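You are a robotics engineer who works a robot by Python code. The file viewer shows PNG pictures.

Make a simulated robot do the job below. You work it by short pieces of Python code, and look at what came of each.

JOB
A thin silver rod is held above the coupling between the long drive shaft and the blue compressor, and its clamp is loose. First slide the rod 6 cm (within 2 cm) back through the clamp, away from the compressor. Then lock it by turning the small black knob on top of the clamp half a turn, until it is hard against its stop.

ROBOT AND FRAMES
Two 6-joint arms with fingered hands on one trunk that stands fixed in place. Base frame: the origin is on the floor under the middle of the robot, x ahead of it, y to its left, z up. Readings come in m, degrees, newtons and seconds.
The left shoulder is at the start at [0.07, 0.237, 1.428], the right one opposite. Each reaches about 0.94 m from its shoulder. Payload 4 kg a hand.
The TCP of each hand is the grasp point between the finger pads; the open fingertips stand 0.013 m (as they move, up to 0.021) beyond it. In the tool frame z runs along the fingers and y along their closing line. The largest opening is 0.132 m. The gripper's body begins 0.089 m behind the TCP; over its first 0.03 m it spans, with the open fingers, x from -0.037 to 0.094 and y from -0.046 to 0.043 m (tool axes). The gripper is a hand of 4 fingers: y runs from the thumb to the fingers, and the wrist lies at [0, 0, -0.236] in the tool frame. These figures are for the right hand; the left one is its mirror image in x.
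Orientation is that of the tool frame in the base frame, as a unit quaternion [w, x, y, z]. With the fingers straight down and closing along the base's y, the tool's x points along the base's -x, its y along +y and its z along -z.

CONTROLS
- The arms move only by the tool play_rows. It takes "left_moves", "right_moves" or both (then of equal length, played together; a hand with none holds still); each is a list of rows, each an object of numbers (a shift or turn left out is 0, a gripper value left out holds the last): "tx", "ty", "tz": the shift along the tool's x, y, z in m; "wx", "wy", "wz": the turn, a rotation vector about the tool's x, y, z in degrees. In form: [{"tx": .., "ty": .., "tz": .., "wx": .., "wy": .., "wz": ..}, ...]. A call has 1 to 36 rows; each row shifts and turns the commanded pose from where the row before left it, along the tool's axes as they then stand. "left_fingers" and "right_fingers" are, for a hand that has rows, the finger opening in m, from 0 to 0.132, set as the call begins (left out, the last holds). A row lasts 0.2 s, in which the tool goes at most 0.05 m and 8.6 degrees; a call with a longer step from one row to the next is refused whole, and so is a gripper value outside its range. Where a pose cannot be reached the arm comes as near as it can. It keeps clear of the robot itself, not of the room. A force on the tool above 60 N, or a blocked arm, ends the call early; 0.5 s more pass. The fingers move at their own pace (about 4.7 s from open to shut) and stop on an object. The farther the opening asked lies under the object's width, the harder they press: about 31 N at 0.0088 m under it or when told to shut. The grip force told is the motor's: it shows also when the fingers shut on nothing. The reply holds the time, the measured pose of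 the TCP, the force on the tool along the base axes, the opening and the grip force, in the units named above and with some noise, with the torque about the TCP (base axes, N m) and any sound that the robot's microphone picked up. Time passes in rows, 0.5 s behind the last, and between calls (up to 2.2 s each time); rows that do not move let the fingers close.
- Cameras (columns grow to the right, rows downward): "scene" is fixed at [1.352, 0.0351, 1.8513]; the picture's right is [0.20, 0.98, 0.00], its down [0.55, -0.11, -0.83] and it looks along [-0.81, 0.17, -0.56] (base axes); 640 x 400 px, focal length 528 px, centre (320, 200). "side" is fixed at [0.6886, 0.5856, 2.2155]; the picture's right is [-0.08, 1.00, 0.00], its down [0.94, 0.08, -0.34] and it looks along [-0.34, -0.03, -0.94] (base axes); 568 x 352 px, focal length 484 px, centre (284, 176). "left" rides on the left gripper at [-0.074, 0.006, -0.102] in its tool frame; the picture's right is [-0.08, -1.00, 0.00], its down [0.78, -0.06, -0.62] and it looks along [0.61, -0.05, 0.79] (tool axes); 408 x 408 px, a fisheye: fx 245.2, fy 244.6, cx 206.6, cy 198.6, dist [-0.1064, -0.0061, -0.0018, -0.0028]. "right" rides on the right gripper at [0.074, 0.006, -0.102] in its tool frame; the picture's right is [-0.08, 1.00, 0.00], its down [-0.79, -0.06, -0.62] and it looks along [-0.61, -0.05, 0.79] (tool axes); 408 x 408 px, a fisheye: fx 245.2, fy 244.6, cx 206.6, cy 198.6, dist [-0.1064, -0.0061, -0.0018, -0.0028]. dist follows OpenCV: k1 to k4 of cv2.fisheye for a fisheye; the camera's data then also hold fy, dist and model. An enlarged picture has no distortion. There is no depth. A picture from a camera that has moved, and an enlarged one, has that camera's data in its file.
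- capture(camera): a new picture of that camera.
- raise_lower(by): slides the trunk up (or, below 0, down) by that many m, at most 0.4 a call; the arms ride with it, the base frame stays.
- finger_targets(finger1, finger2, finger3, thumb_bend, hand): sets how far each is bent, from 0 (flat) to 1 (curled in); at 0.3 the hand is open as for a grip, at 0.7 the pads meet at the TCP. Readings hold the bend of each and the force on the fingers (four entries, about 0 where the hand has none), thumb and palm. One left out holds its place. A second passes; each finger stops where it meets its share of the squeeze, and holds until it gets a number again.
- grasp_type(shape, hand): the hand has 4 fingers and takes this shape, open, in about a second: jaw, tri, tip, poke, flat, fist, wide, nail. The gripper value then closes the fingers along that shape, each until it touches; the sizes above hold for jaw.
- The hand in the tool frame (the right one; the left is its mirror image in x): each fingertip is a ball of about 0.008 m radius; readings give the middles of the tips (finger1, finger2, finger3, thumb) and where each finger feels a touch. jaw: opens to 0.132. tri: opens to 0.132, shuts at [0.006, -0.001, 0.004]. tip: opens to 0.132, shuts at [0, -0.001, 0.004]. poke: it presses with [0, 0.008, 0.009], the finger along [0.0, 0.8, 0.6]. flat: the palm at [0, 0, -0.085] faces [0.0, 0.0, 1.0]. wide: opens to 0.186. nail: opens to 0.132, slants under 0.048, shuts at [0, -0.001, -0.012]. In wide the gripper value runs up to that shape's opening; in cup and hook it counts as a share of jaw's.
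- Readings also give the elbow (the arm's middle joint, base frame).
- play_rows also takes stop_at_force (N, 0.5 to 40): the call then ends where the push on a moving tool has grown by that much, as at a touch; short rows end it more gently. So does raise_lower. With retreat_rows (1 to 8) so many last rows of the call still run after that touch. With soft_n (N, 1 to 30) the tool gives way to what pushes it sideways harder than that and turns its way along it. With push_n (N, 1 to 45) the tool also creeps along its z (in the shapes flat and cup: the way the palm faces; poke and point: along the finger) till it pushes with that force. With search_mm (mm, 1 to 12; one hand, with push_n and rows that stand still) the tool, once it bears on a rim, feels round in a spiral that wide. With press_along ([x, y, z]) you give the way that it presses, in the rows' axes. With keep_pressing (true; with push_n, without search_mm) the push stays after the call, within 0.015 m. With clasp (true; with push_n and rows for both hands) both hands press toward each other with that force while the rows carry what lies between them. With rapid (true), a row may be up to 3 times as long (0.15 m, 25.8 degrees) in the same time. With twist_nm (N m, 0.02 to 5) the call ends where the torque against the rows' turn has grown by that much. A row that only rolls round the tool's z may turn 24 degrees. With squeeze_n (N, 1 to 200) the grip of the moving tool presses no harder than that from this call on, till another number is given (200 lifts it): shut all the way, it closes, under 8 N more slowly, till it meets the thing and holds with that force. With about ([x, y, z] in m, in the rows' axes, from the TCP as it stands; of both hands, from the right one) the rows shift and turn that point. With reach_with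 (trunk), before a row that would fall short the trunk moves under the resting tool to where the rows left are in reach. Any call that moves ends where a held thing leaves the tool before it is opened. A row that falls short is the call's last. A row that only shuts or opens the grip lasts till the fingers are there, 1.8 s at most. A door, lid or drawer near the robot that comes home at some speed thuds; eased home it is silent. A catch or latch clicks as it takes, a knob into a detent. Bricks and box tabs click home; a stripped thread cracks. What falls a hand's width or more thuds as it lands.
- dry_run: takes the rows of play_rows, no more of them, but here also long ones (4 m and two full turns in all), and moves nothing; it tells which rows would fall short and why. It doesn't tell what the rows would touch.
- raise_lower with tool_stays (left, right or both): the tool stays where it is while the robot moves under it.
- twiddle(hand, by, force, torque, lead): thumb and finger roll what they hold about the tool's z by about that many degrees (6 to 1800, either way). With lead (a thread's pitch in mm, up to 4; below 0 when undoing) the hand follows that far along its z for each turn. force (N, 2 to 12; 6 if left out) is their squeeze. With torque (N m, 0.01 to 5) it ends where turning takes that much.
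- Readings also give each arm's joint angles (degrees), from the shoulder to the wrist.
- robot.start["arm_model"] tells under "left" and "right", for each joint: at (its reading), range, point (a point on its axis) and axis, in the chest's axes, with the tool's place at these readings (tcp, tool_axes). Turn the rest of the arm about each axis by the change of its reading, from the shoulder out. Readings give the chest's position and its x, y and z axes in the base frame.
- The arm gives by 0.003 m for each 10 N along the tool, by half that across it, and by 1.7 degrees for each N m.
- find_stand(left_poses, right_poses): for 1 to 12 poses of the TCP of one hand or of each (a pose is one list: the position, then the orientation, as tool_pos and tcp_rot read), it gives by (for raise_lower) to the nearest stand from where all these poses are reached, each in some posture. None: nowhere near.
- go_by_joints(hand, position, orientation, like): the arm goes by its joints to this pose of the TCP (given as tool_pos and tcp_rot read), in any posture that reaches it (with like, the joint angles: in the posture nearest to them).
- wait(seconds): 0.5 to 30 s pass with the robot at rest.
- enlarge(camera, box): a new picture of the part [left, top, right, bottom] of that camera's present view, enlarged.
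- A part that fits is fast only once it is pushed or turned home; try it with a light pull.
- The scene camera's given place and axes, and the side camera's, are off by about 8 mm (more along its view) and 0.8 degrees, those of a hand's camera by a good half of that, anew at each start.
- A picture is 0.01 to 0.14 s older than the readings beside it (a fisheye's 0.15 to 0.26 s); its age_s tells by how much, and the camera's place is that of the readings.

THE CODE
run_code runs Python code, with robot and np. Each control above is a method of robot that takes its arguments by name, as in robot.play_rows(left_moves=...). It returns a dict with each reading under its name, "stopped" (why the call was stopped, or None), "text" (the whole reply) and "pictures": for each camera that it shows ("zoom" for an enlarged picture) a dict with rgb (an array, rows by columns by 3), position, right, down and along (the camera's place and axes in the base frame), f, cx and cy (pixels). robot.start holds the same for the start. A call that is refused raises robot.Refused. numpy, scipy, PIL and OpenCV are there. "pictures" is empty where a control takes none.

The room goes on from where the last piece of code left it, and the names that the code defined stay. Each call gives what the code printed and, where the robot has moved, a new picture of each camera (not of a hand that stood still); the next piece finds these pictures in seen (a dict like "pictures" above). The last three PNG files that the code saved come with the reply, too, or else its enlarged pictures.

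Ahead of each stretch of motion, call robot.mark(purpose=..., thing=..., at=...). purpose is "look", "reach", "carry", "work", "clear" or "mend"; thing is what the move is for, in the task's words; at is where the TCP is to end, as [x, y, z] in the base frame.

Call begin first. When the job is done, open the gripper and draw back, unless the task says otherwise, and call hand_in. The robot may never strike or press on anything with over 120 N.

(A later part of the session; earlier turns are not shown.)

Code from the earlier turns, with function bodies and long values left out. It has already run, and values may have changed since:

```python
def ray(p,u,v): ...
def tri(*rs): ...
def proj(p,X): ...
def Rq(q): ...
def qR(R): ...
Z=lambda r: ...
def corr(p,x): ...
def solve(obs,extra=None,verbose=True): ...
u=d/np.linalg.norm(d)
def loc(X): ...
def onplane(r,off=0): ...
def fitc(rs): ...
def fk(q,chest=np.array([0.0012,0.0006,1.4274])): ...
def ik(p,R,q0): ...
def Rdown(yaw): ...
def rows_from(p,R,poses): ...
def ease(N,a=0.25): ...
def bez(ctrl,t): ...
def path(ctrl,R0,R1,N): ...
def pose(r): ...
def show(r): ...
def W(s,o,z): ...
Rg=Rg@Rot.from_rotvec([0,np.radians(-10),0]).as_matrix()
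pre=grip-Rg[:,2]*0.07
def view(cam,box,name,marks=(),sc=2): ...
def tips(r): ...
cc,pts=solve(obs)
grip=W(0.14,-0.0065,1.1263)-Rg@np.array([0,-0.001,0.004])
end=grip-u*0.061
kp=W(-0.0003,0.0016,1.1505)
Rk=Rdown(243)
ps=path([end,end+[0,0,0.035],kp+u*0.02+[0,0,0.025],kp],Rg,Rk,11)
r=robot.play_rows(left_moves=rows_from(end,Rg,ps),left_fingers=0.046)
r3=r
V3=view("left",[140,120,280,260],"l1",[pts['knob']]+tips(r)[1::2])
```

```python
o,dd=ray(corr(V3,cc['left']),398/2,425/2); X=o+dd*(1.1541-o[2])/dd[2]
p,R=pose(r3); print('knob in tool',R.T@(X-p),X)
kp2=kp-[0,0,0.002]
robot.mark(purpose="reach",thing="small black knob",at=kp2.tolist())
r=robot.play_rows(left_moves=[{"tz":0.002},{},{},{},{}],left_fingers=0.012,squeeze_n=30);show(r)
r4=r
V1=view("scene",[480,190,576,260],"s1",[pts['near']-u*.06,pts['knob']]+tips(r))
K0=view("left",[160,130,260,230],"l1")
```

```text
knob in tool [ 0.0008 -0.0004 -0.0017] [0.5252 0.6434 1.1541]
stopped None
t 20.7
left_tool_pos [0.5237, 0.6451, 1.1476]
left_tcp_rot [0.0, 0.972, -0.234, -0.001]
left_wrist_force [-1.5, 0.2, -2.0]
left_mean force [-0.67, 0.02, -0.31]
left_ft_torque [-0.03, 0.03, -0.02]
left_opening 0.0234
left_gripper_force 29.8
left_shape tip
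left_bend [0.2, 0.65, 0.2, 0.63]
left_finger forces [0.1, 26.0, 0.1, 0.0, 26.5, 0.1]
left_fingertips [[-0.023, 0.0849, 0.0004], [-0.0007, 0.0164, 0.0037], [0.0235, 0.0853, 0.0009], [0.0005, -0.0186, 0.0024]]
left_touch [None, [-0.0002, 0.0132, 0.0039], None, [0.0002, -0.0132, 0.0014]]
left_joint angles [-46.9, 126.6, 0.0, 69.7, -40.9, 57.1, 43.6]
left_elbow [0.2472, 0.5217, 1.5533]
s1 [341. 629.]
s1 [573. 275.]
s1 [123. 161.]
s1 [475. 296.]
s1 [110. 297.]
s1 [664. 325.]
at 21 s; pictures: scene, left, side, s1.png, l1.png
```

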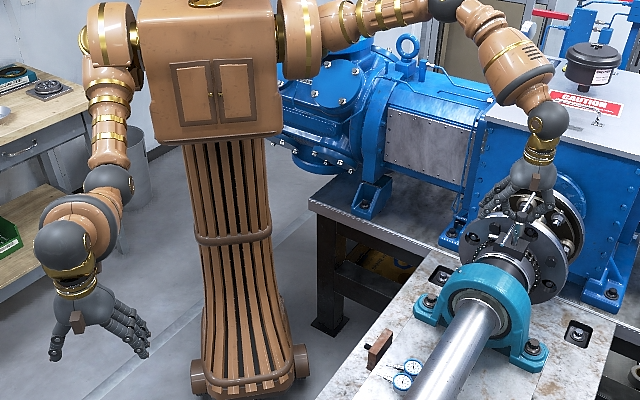

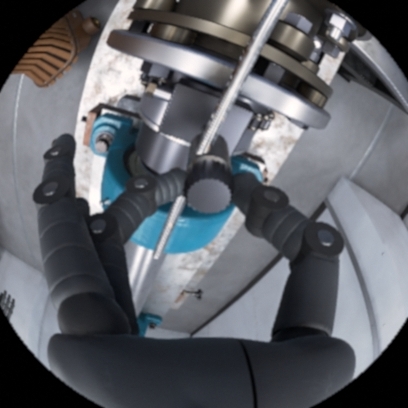

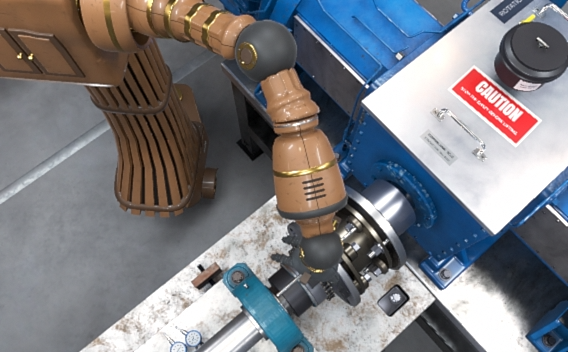

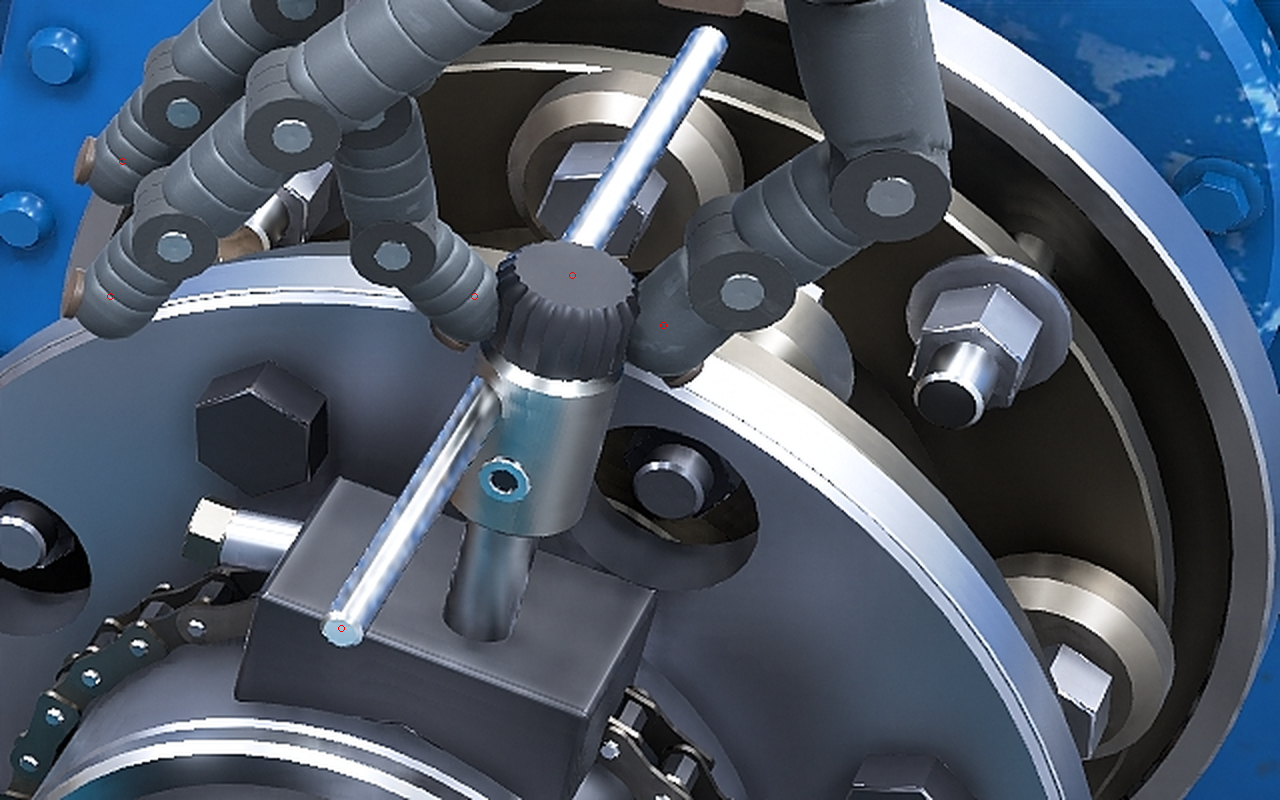

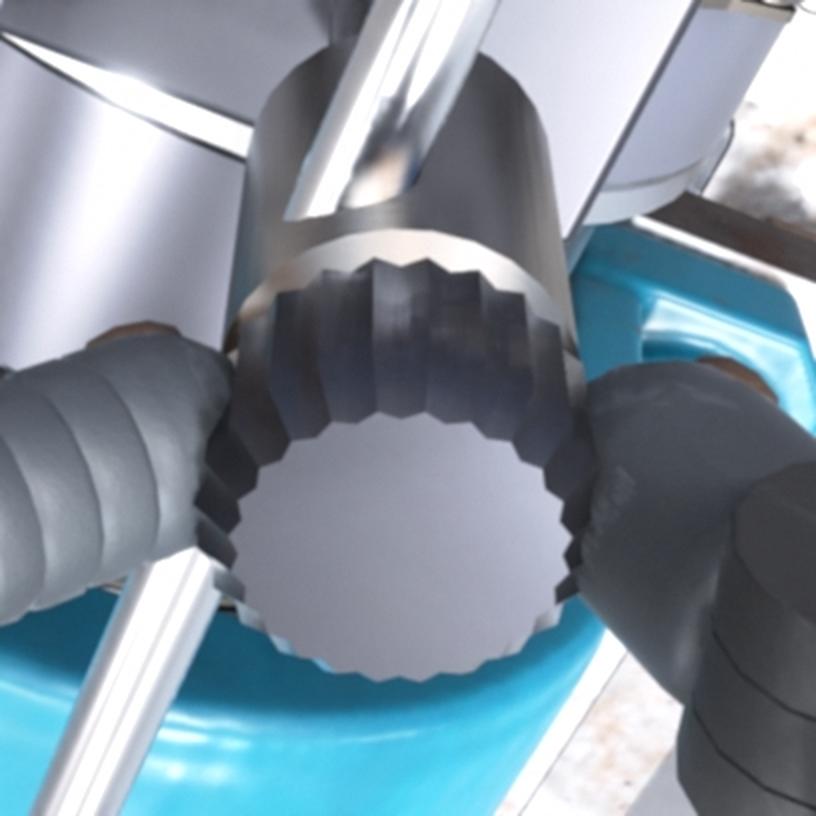

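```python
robot.mark(purpose="work",thing="small black knob",at=kp2.tolist())
r=robot.play_rows(left_moves=[{"wz":w} for w in (3,5,7,7.5,7.5,7.5)],twist_nm=0.35);print(r['text'].split('right_tool_pos')[0]);print(r['text'][-300:])
K1=view("left",[160,130,260,230],"l1")
V1=view("scene",[480,190,576,260],"s1",[pts['near']-u*.06])
```

```text
t: 22.3
left_tool_pos: [0.5239, 0.6453, 1.1476]
left_tcp_rot: [0.002, 0.846, -0.533, -0.002]
left_wrist_force: [-1.9, 0.2, -2.5]
left_ft_torque: [-0.04, 0.06, 0.03]
left_opening: 0.0235
left_gripper_force: 30.2
left_shape: tip
left_bend: [0.27, 0.65, 0.27, 0.63]
left_finger forces: [0.0, 26.9, 0.0, 0.1, 25.6, 0.0]
left_fingertips: [[-0.0238, 0.0783, 0.003], [-0.0007, 0.0164, 0.0037], [0.0229, 0.0781, 0.0034], [0.0005, -0.0186, 0.0024]]
left_touch: [-, [0.0001, 0.014, 0.004], -, [-0.0005, -0.0132, 0.002]]
left_joint angles: [-47.2, 126.8, 0.0, 69.3, -40.4, 57.4, 5.9]
left_elbow: [0.251, 0.522, 1.5522]

0, 61.5, 0.0, -114.3, -90.0]
right_elbow: [0.3744, -0.235, 1.2381]
left joints allow a turn about the tool's z of: [170.0, -160.0]
trunk travel left (down, up): [-0.91, 0.03]
chest position: [0.0009, 0.0009, 1.4269]
chest axes: [[1.0, -0.0001, -0.0006], [0.0001, 1.0, -0.0009], [0.0006, 0.0009, 1.0]]
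s1 [341. 629.]
at 22 s; pictures: scene, left, side, l1.png, s1.png
```

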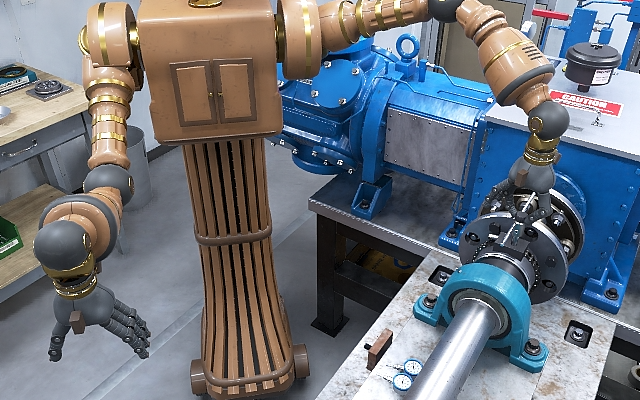

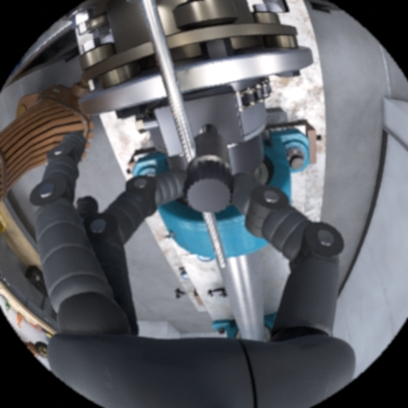

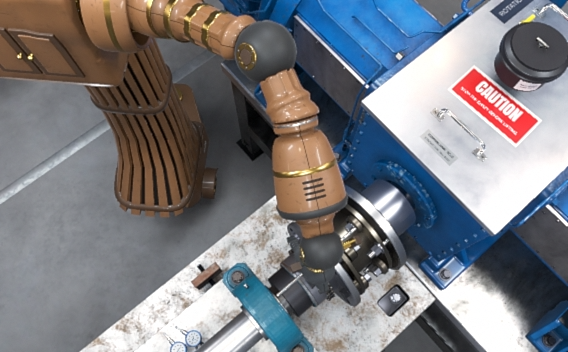

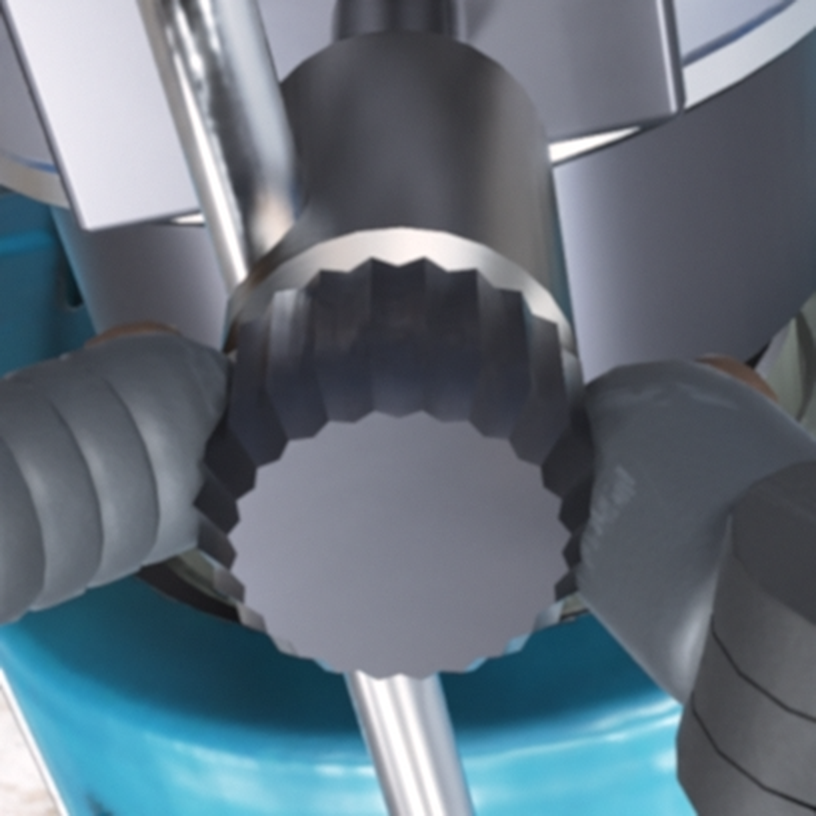

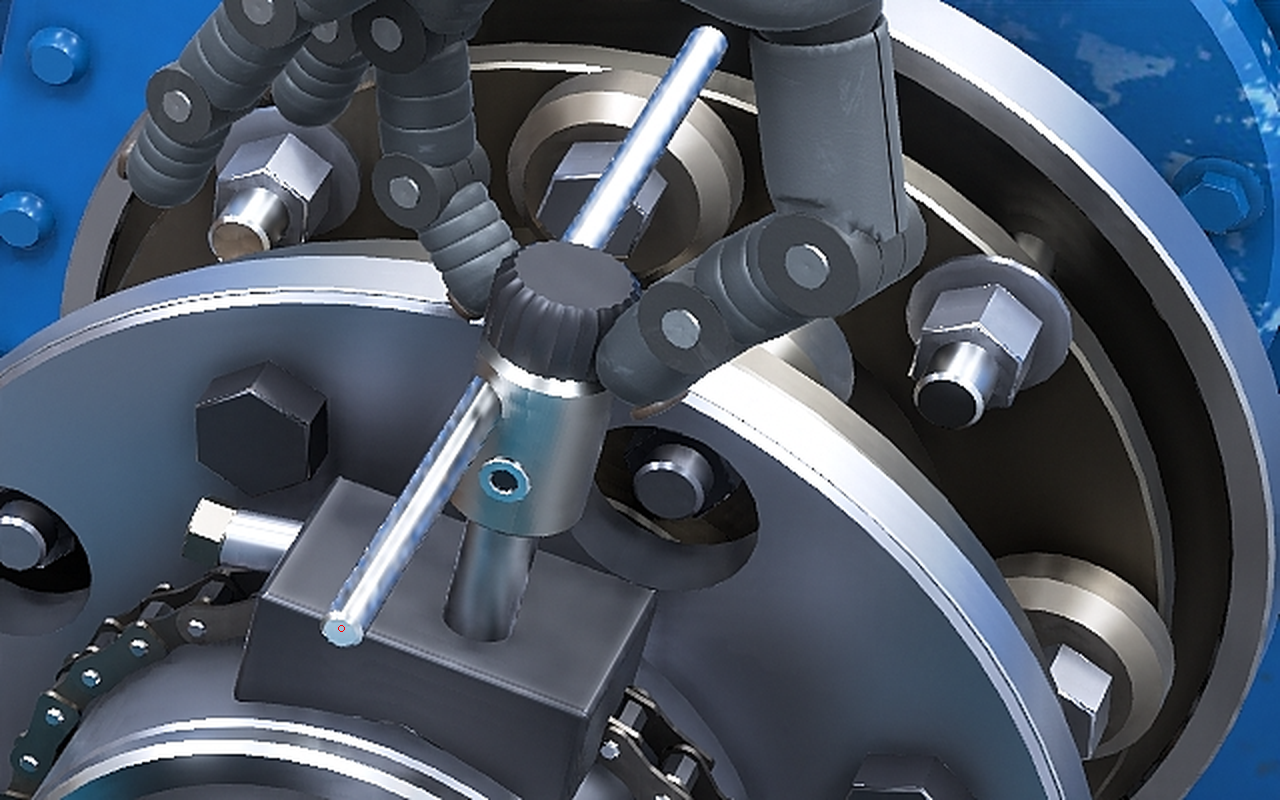

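```python
ws=[5]+[8]*15+[6,4,3]+[2]*8
print(37.5+sum(ws))
r=robot.play_rows(left_moves=[{"wz":w} for w in ws],twist_nm=0.3);print(r['stopped']);print(r['text'].split('right_tool_pos')[0]);print(r['text'][-300:])
def turned(r):
    y=pose(r)[1][:,1]; return (243-np.degrees(np.arctan2(y[1],y[0])))%360
print(turned(r))
K2=view("left",[160,130,260,230],"l1")
V1=view("scene",[480,190,576,260],"s1",[pts['near']-u*.06])
```

```text
191.5
stopped in row 26 (left hand): the torque grew by the amount asked; the commanded pose is now the measured one
t: 27.8
left_tool_pos: [0.5253, 0.6433, 1.1479]
left_tcp_rot: [0.0, 0.276, 0.961, 0.003]
left_wrist_force: [0.1, -0.1, -0.1]
left_ft_torque: [0.03, 0.0, 0.28]
left_opening: 0.0232
left_gripper_force: 30.1
left_shape: tip
left_bend: [0.27, 0.65, 0.27, 0.63]
left_finger forces: [0.1, 27.9, 0.0, 0.1, 27.9, 0.0]
left_fingertips: [[-0.0238, 0.0783, 0.003], [-0.0007, 0.0164, 0.0037], [0.0229, 0.0781, 0.0034], [0.0005, -0.0186, 0.0024]]
left_touch: [-, [-0.0001, 0.013, 0.0044], -, [0.0011, -0.0125, 0.0023]]
left_joint angles: [-46.9, 126.7, 0.0, 69.8, -41.2, 56.8, -141.1]
left_elbow: [0.2455, 0.524, 1.5531]

s z of: [30.0, -310.0]
trunk travel left (down, up): [-0.91, 0.03]
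chest position: [0.0008, 0.0, 1.4267]
chest axes: [[1.0, -0.0001, -0.0005], [0.0001, 1.0, -0.0003], [0.0005, 0.0003, 1.0]]
stopped in row 26 (left hand): the torque grew by the amount asked; the commanded pose is now the measured one
185.04849302734243
s1 [341. 629.]
at 28 s; pictures: scene, left, side, l1.png, s1.png
```

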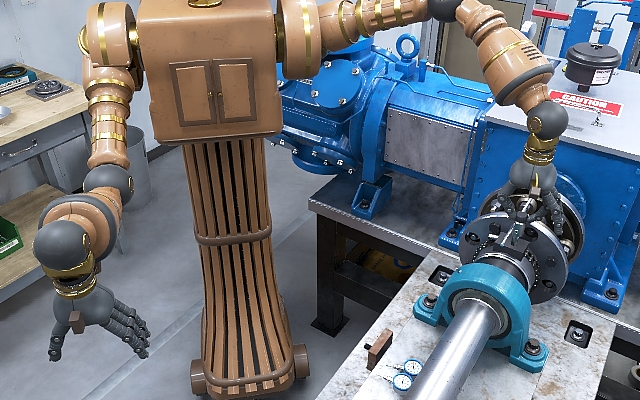

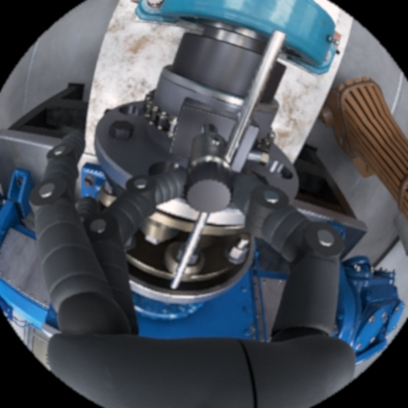

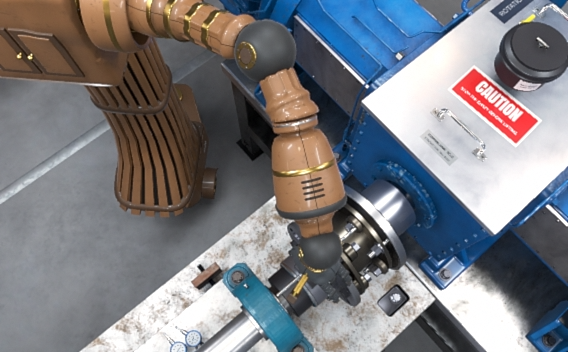

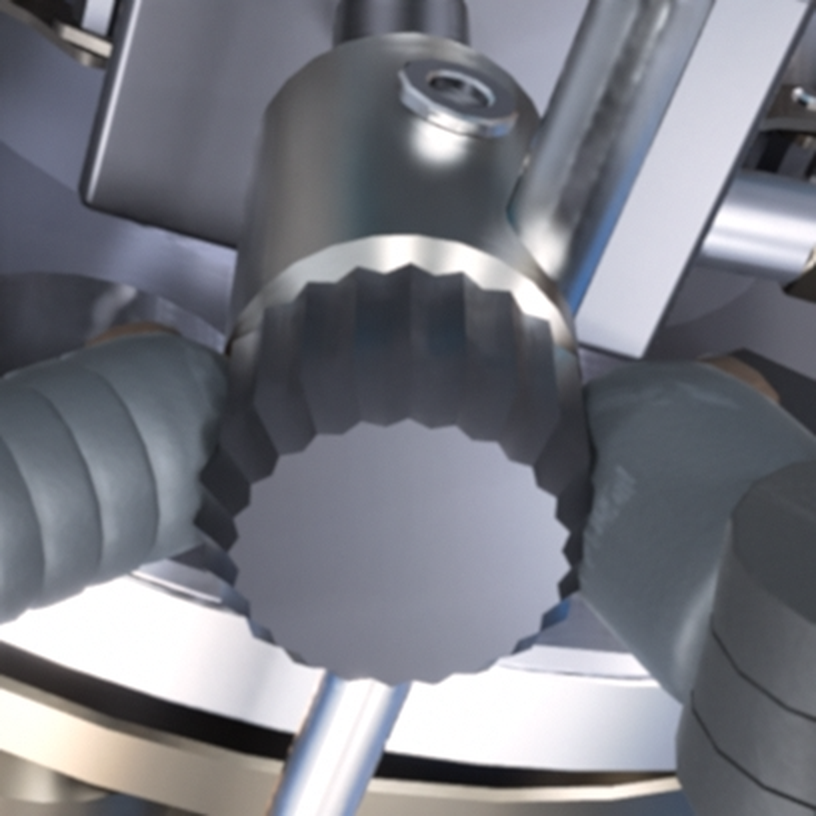

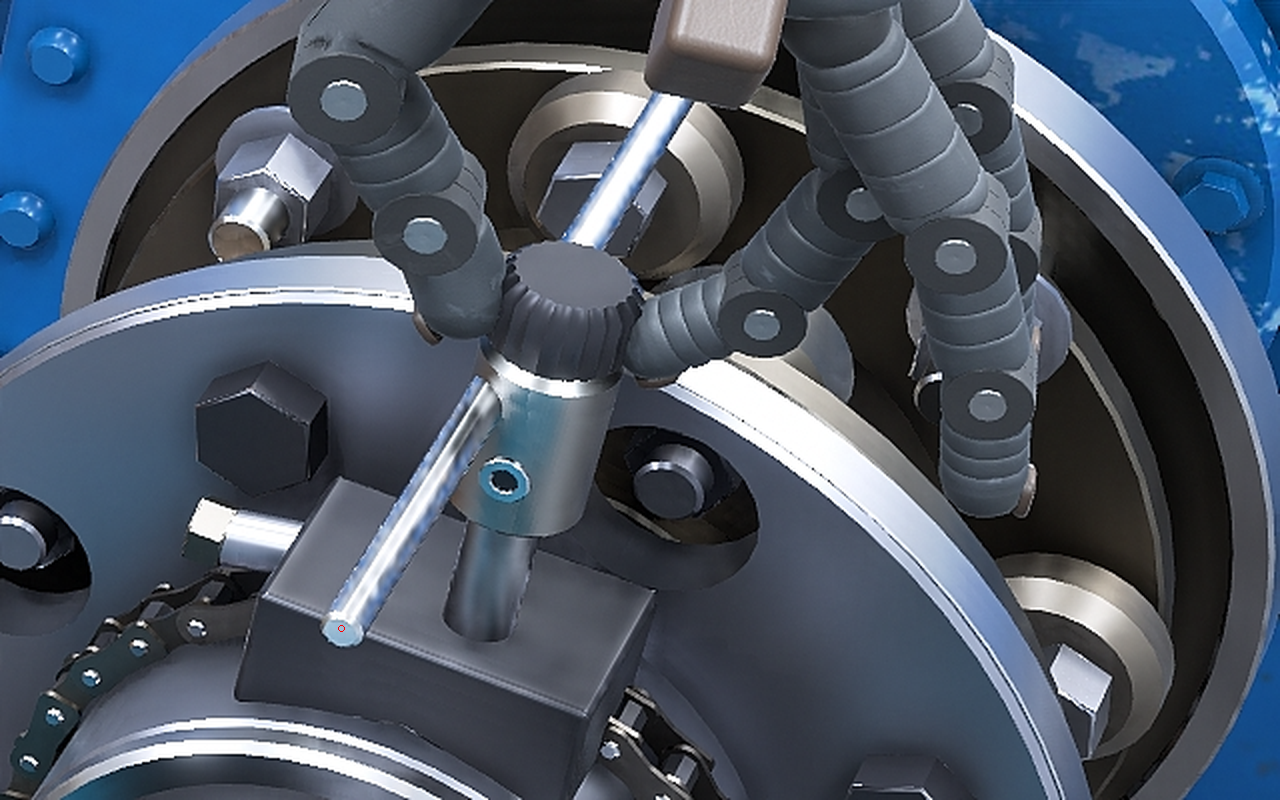

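```python
p,R=pose(r); up=p+[0,0,0.13]
print(robot.dry_run(left_moves=rows_from(p,R,[(up,R)]))['text'])
robot.mark(purpose="clear",thing="small black knob",at=up.tolist())
r=robot.play_rows(left_moves=[{}],left_fingers=0.042);show(r)
if r['left_opening']>0.035:
    r=robot.play_rows(left_moves=rows_from(p,R,path([p,up],R,R,9)),left_fingers=0.09);show(r)
V1=view("scene",[490,205,554,245],"s1")
V2=view("side",[275,245,355,305],"s2",[pts['near']-u*x for x in(0,.04,.06,.08)])
V3=view("scene",[480,190,576,260],"s3",[pts['near']-u*.06,pts['far']-u*.06])
```

```text
every row is in reach
left fingertips at the last pose, as now bent (base frame): [[0.586, 0.697, 1.274], [0.533, 0.658, 1.273], [0.547, 0.722, 1.275], [0.514, 0.628, 1.275]]
stopped None
t 30.0
left_tool_pos [0.5244, 0.6434, 1.1468]
left_tcp_rot [0.0, 0.281, 0.96, 0.002]
left_wrist_force [0.3, 0.5, -0.2]
left_mean force [-0.11, 0.38, -0.27]
left_ft_torque [0.0, 0.01, -0.03]
left_opening 0.042
left_gripper_force 0.1
left_shape tip
left_bend [0.01, 0.57, 0.01, 0.57]
left_finger forces [0.1, 0.0, 0.0, 0.0, 0.0, 0.0]
left_fingertips [[-0.0232, 0.1016, -0.0119], [0.0002, 0.0292, 0.0054], [0.0229, 0.1025, -0.0116], [-0.0002, -0.0301, 0.0029]]
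left_joint angles [-47.2, 126.7, 0.0, 69.7, -40.9, 56.8, -141.9]
left_elbow [0.2484, 0.5269, 1.5461]
stopped None
t 32.2
left_tool_pos [0.5239, 0.6442, 1.277]
left_tcp_rot [0.0, 0.281, 0.96, 0.002]
left_wrist_force [0.4, -0.2, 0.0]
left_ft_torque [0.01, -0.02, 0.0]
left_opening 0.087
left_gripper_force 0.0
left_shape tip
left_bend [0.01, 0.43, 0.01, 0.44]
left_finger forces [0.0, 0.0, 0.1, 0.0, 0.0, 0.0]
left_fingertips [[-0.0232, 0.1016, -0.0119], [0.0, 0.052, 0.0048], [0.0229, 0.1025, -0.0116], [-0.0007, -0.0539, 0.0042]]
left_joint angles [-32.4, 127.9, 0.0, 68.1, -44.6, 72.1, -140.5]
left_elbow [0.2155, 0.5188, 1.5954]
s2 [370. 381.]
s2 [209. 519.]
s2 [128. 589.]
s2 [ 46. 659.]
s3 [341. 629.]
s3 [709.  42.]
at 32 s; pictures: scene, left, side, s1.png, s2.png, s3.png
```

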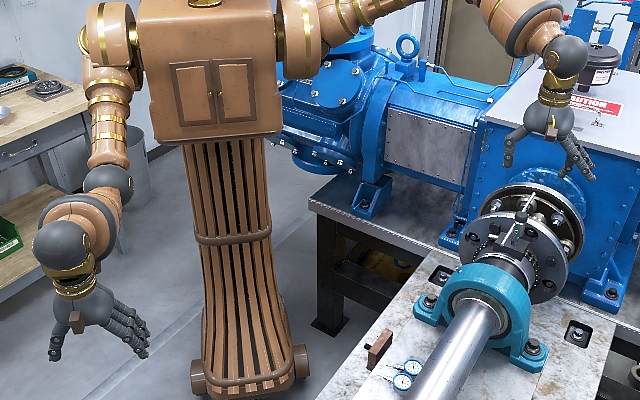

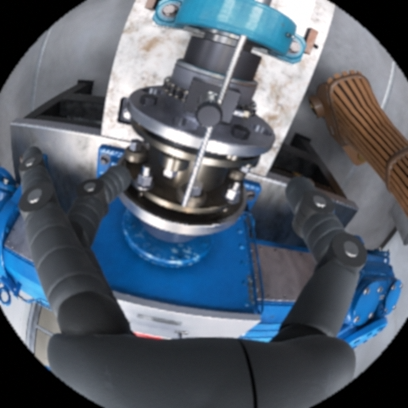

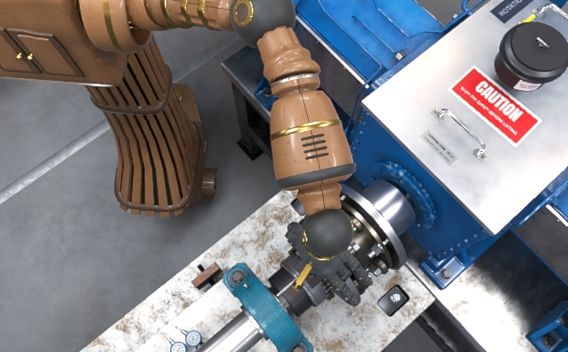

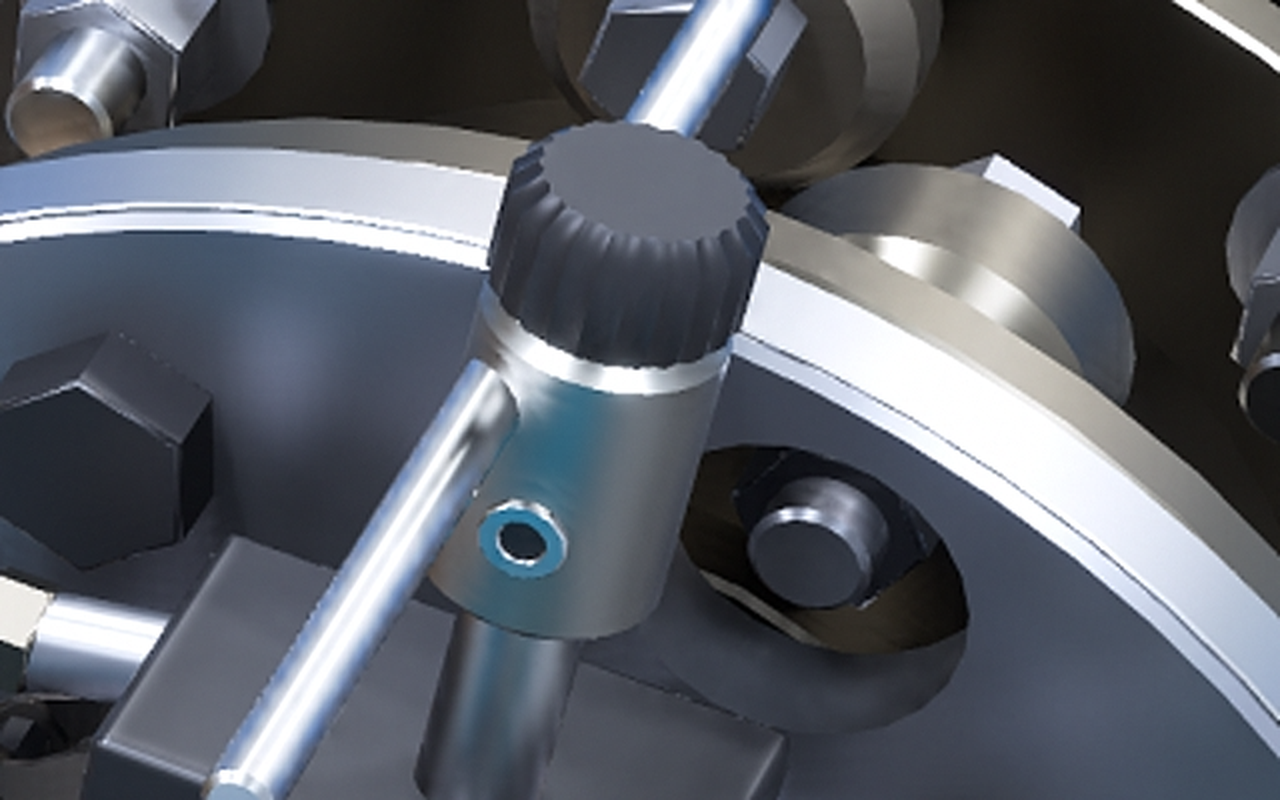

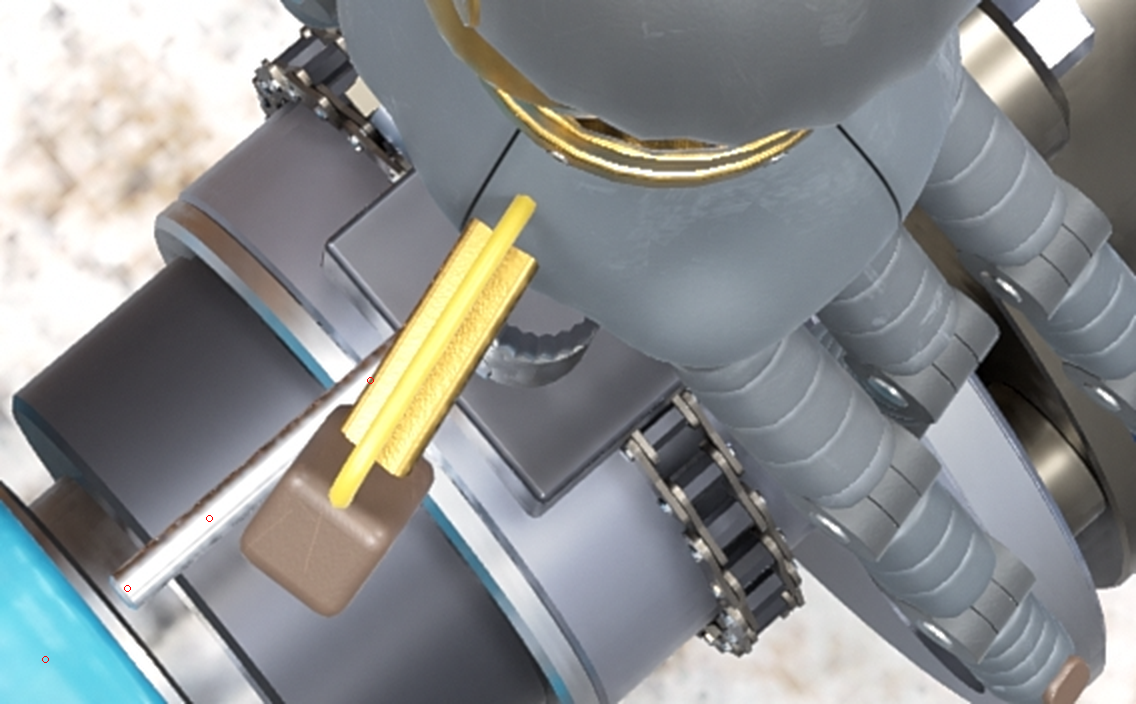

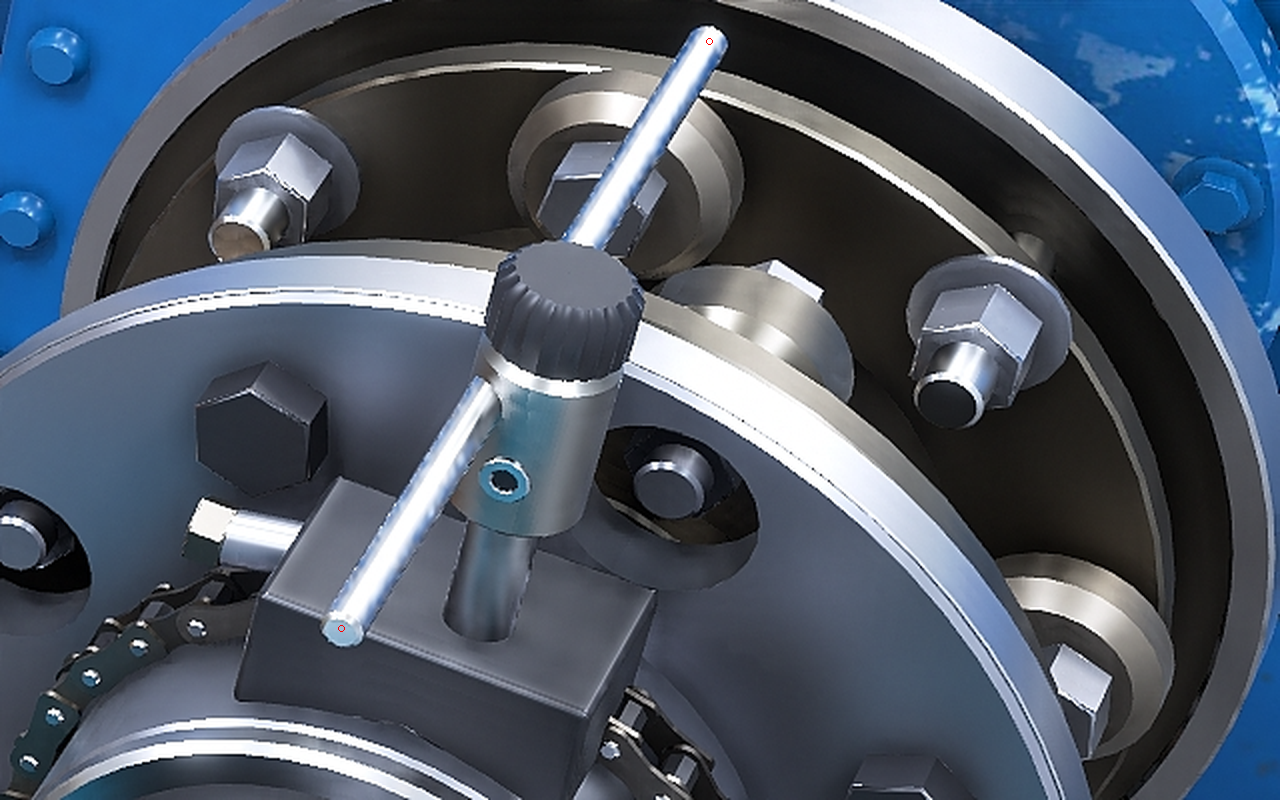

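Request:
hand_in()

```text
Handed in.
```

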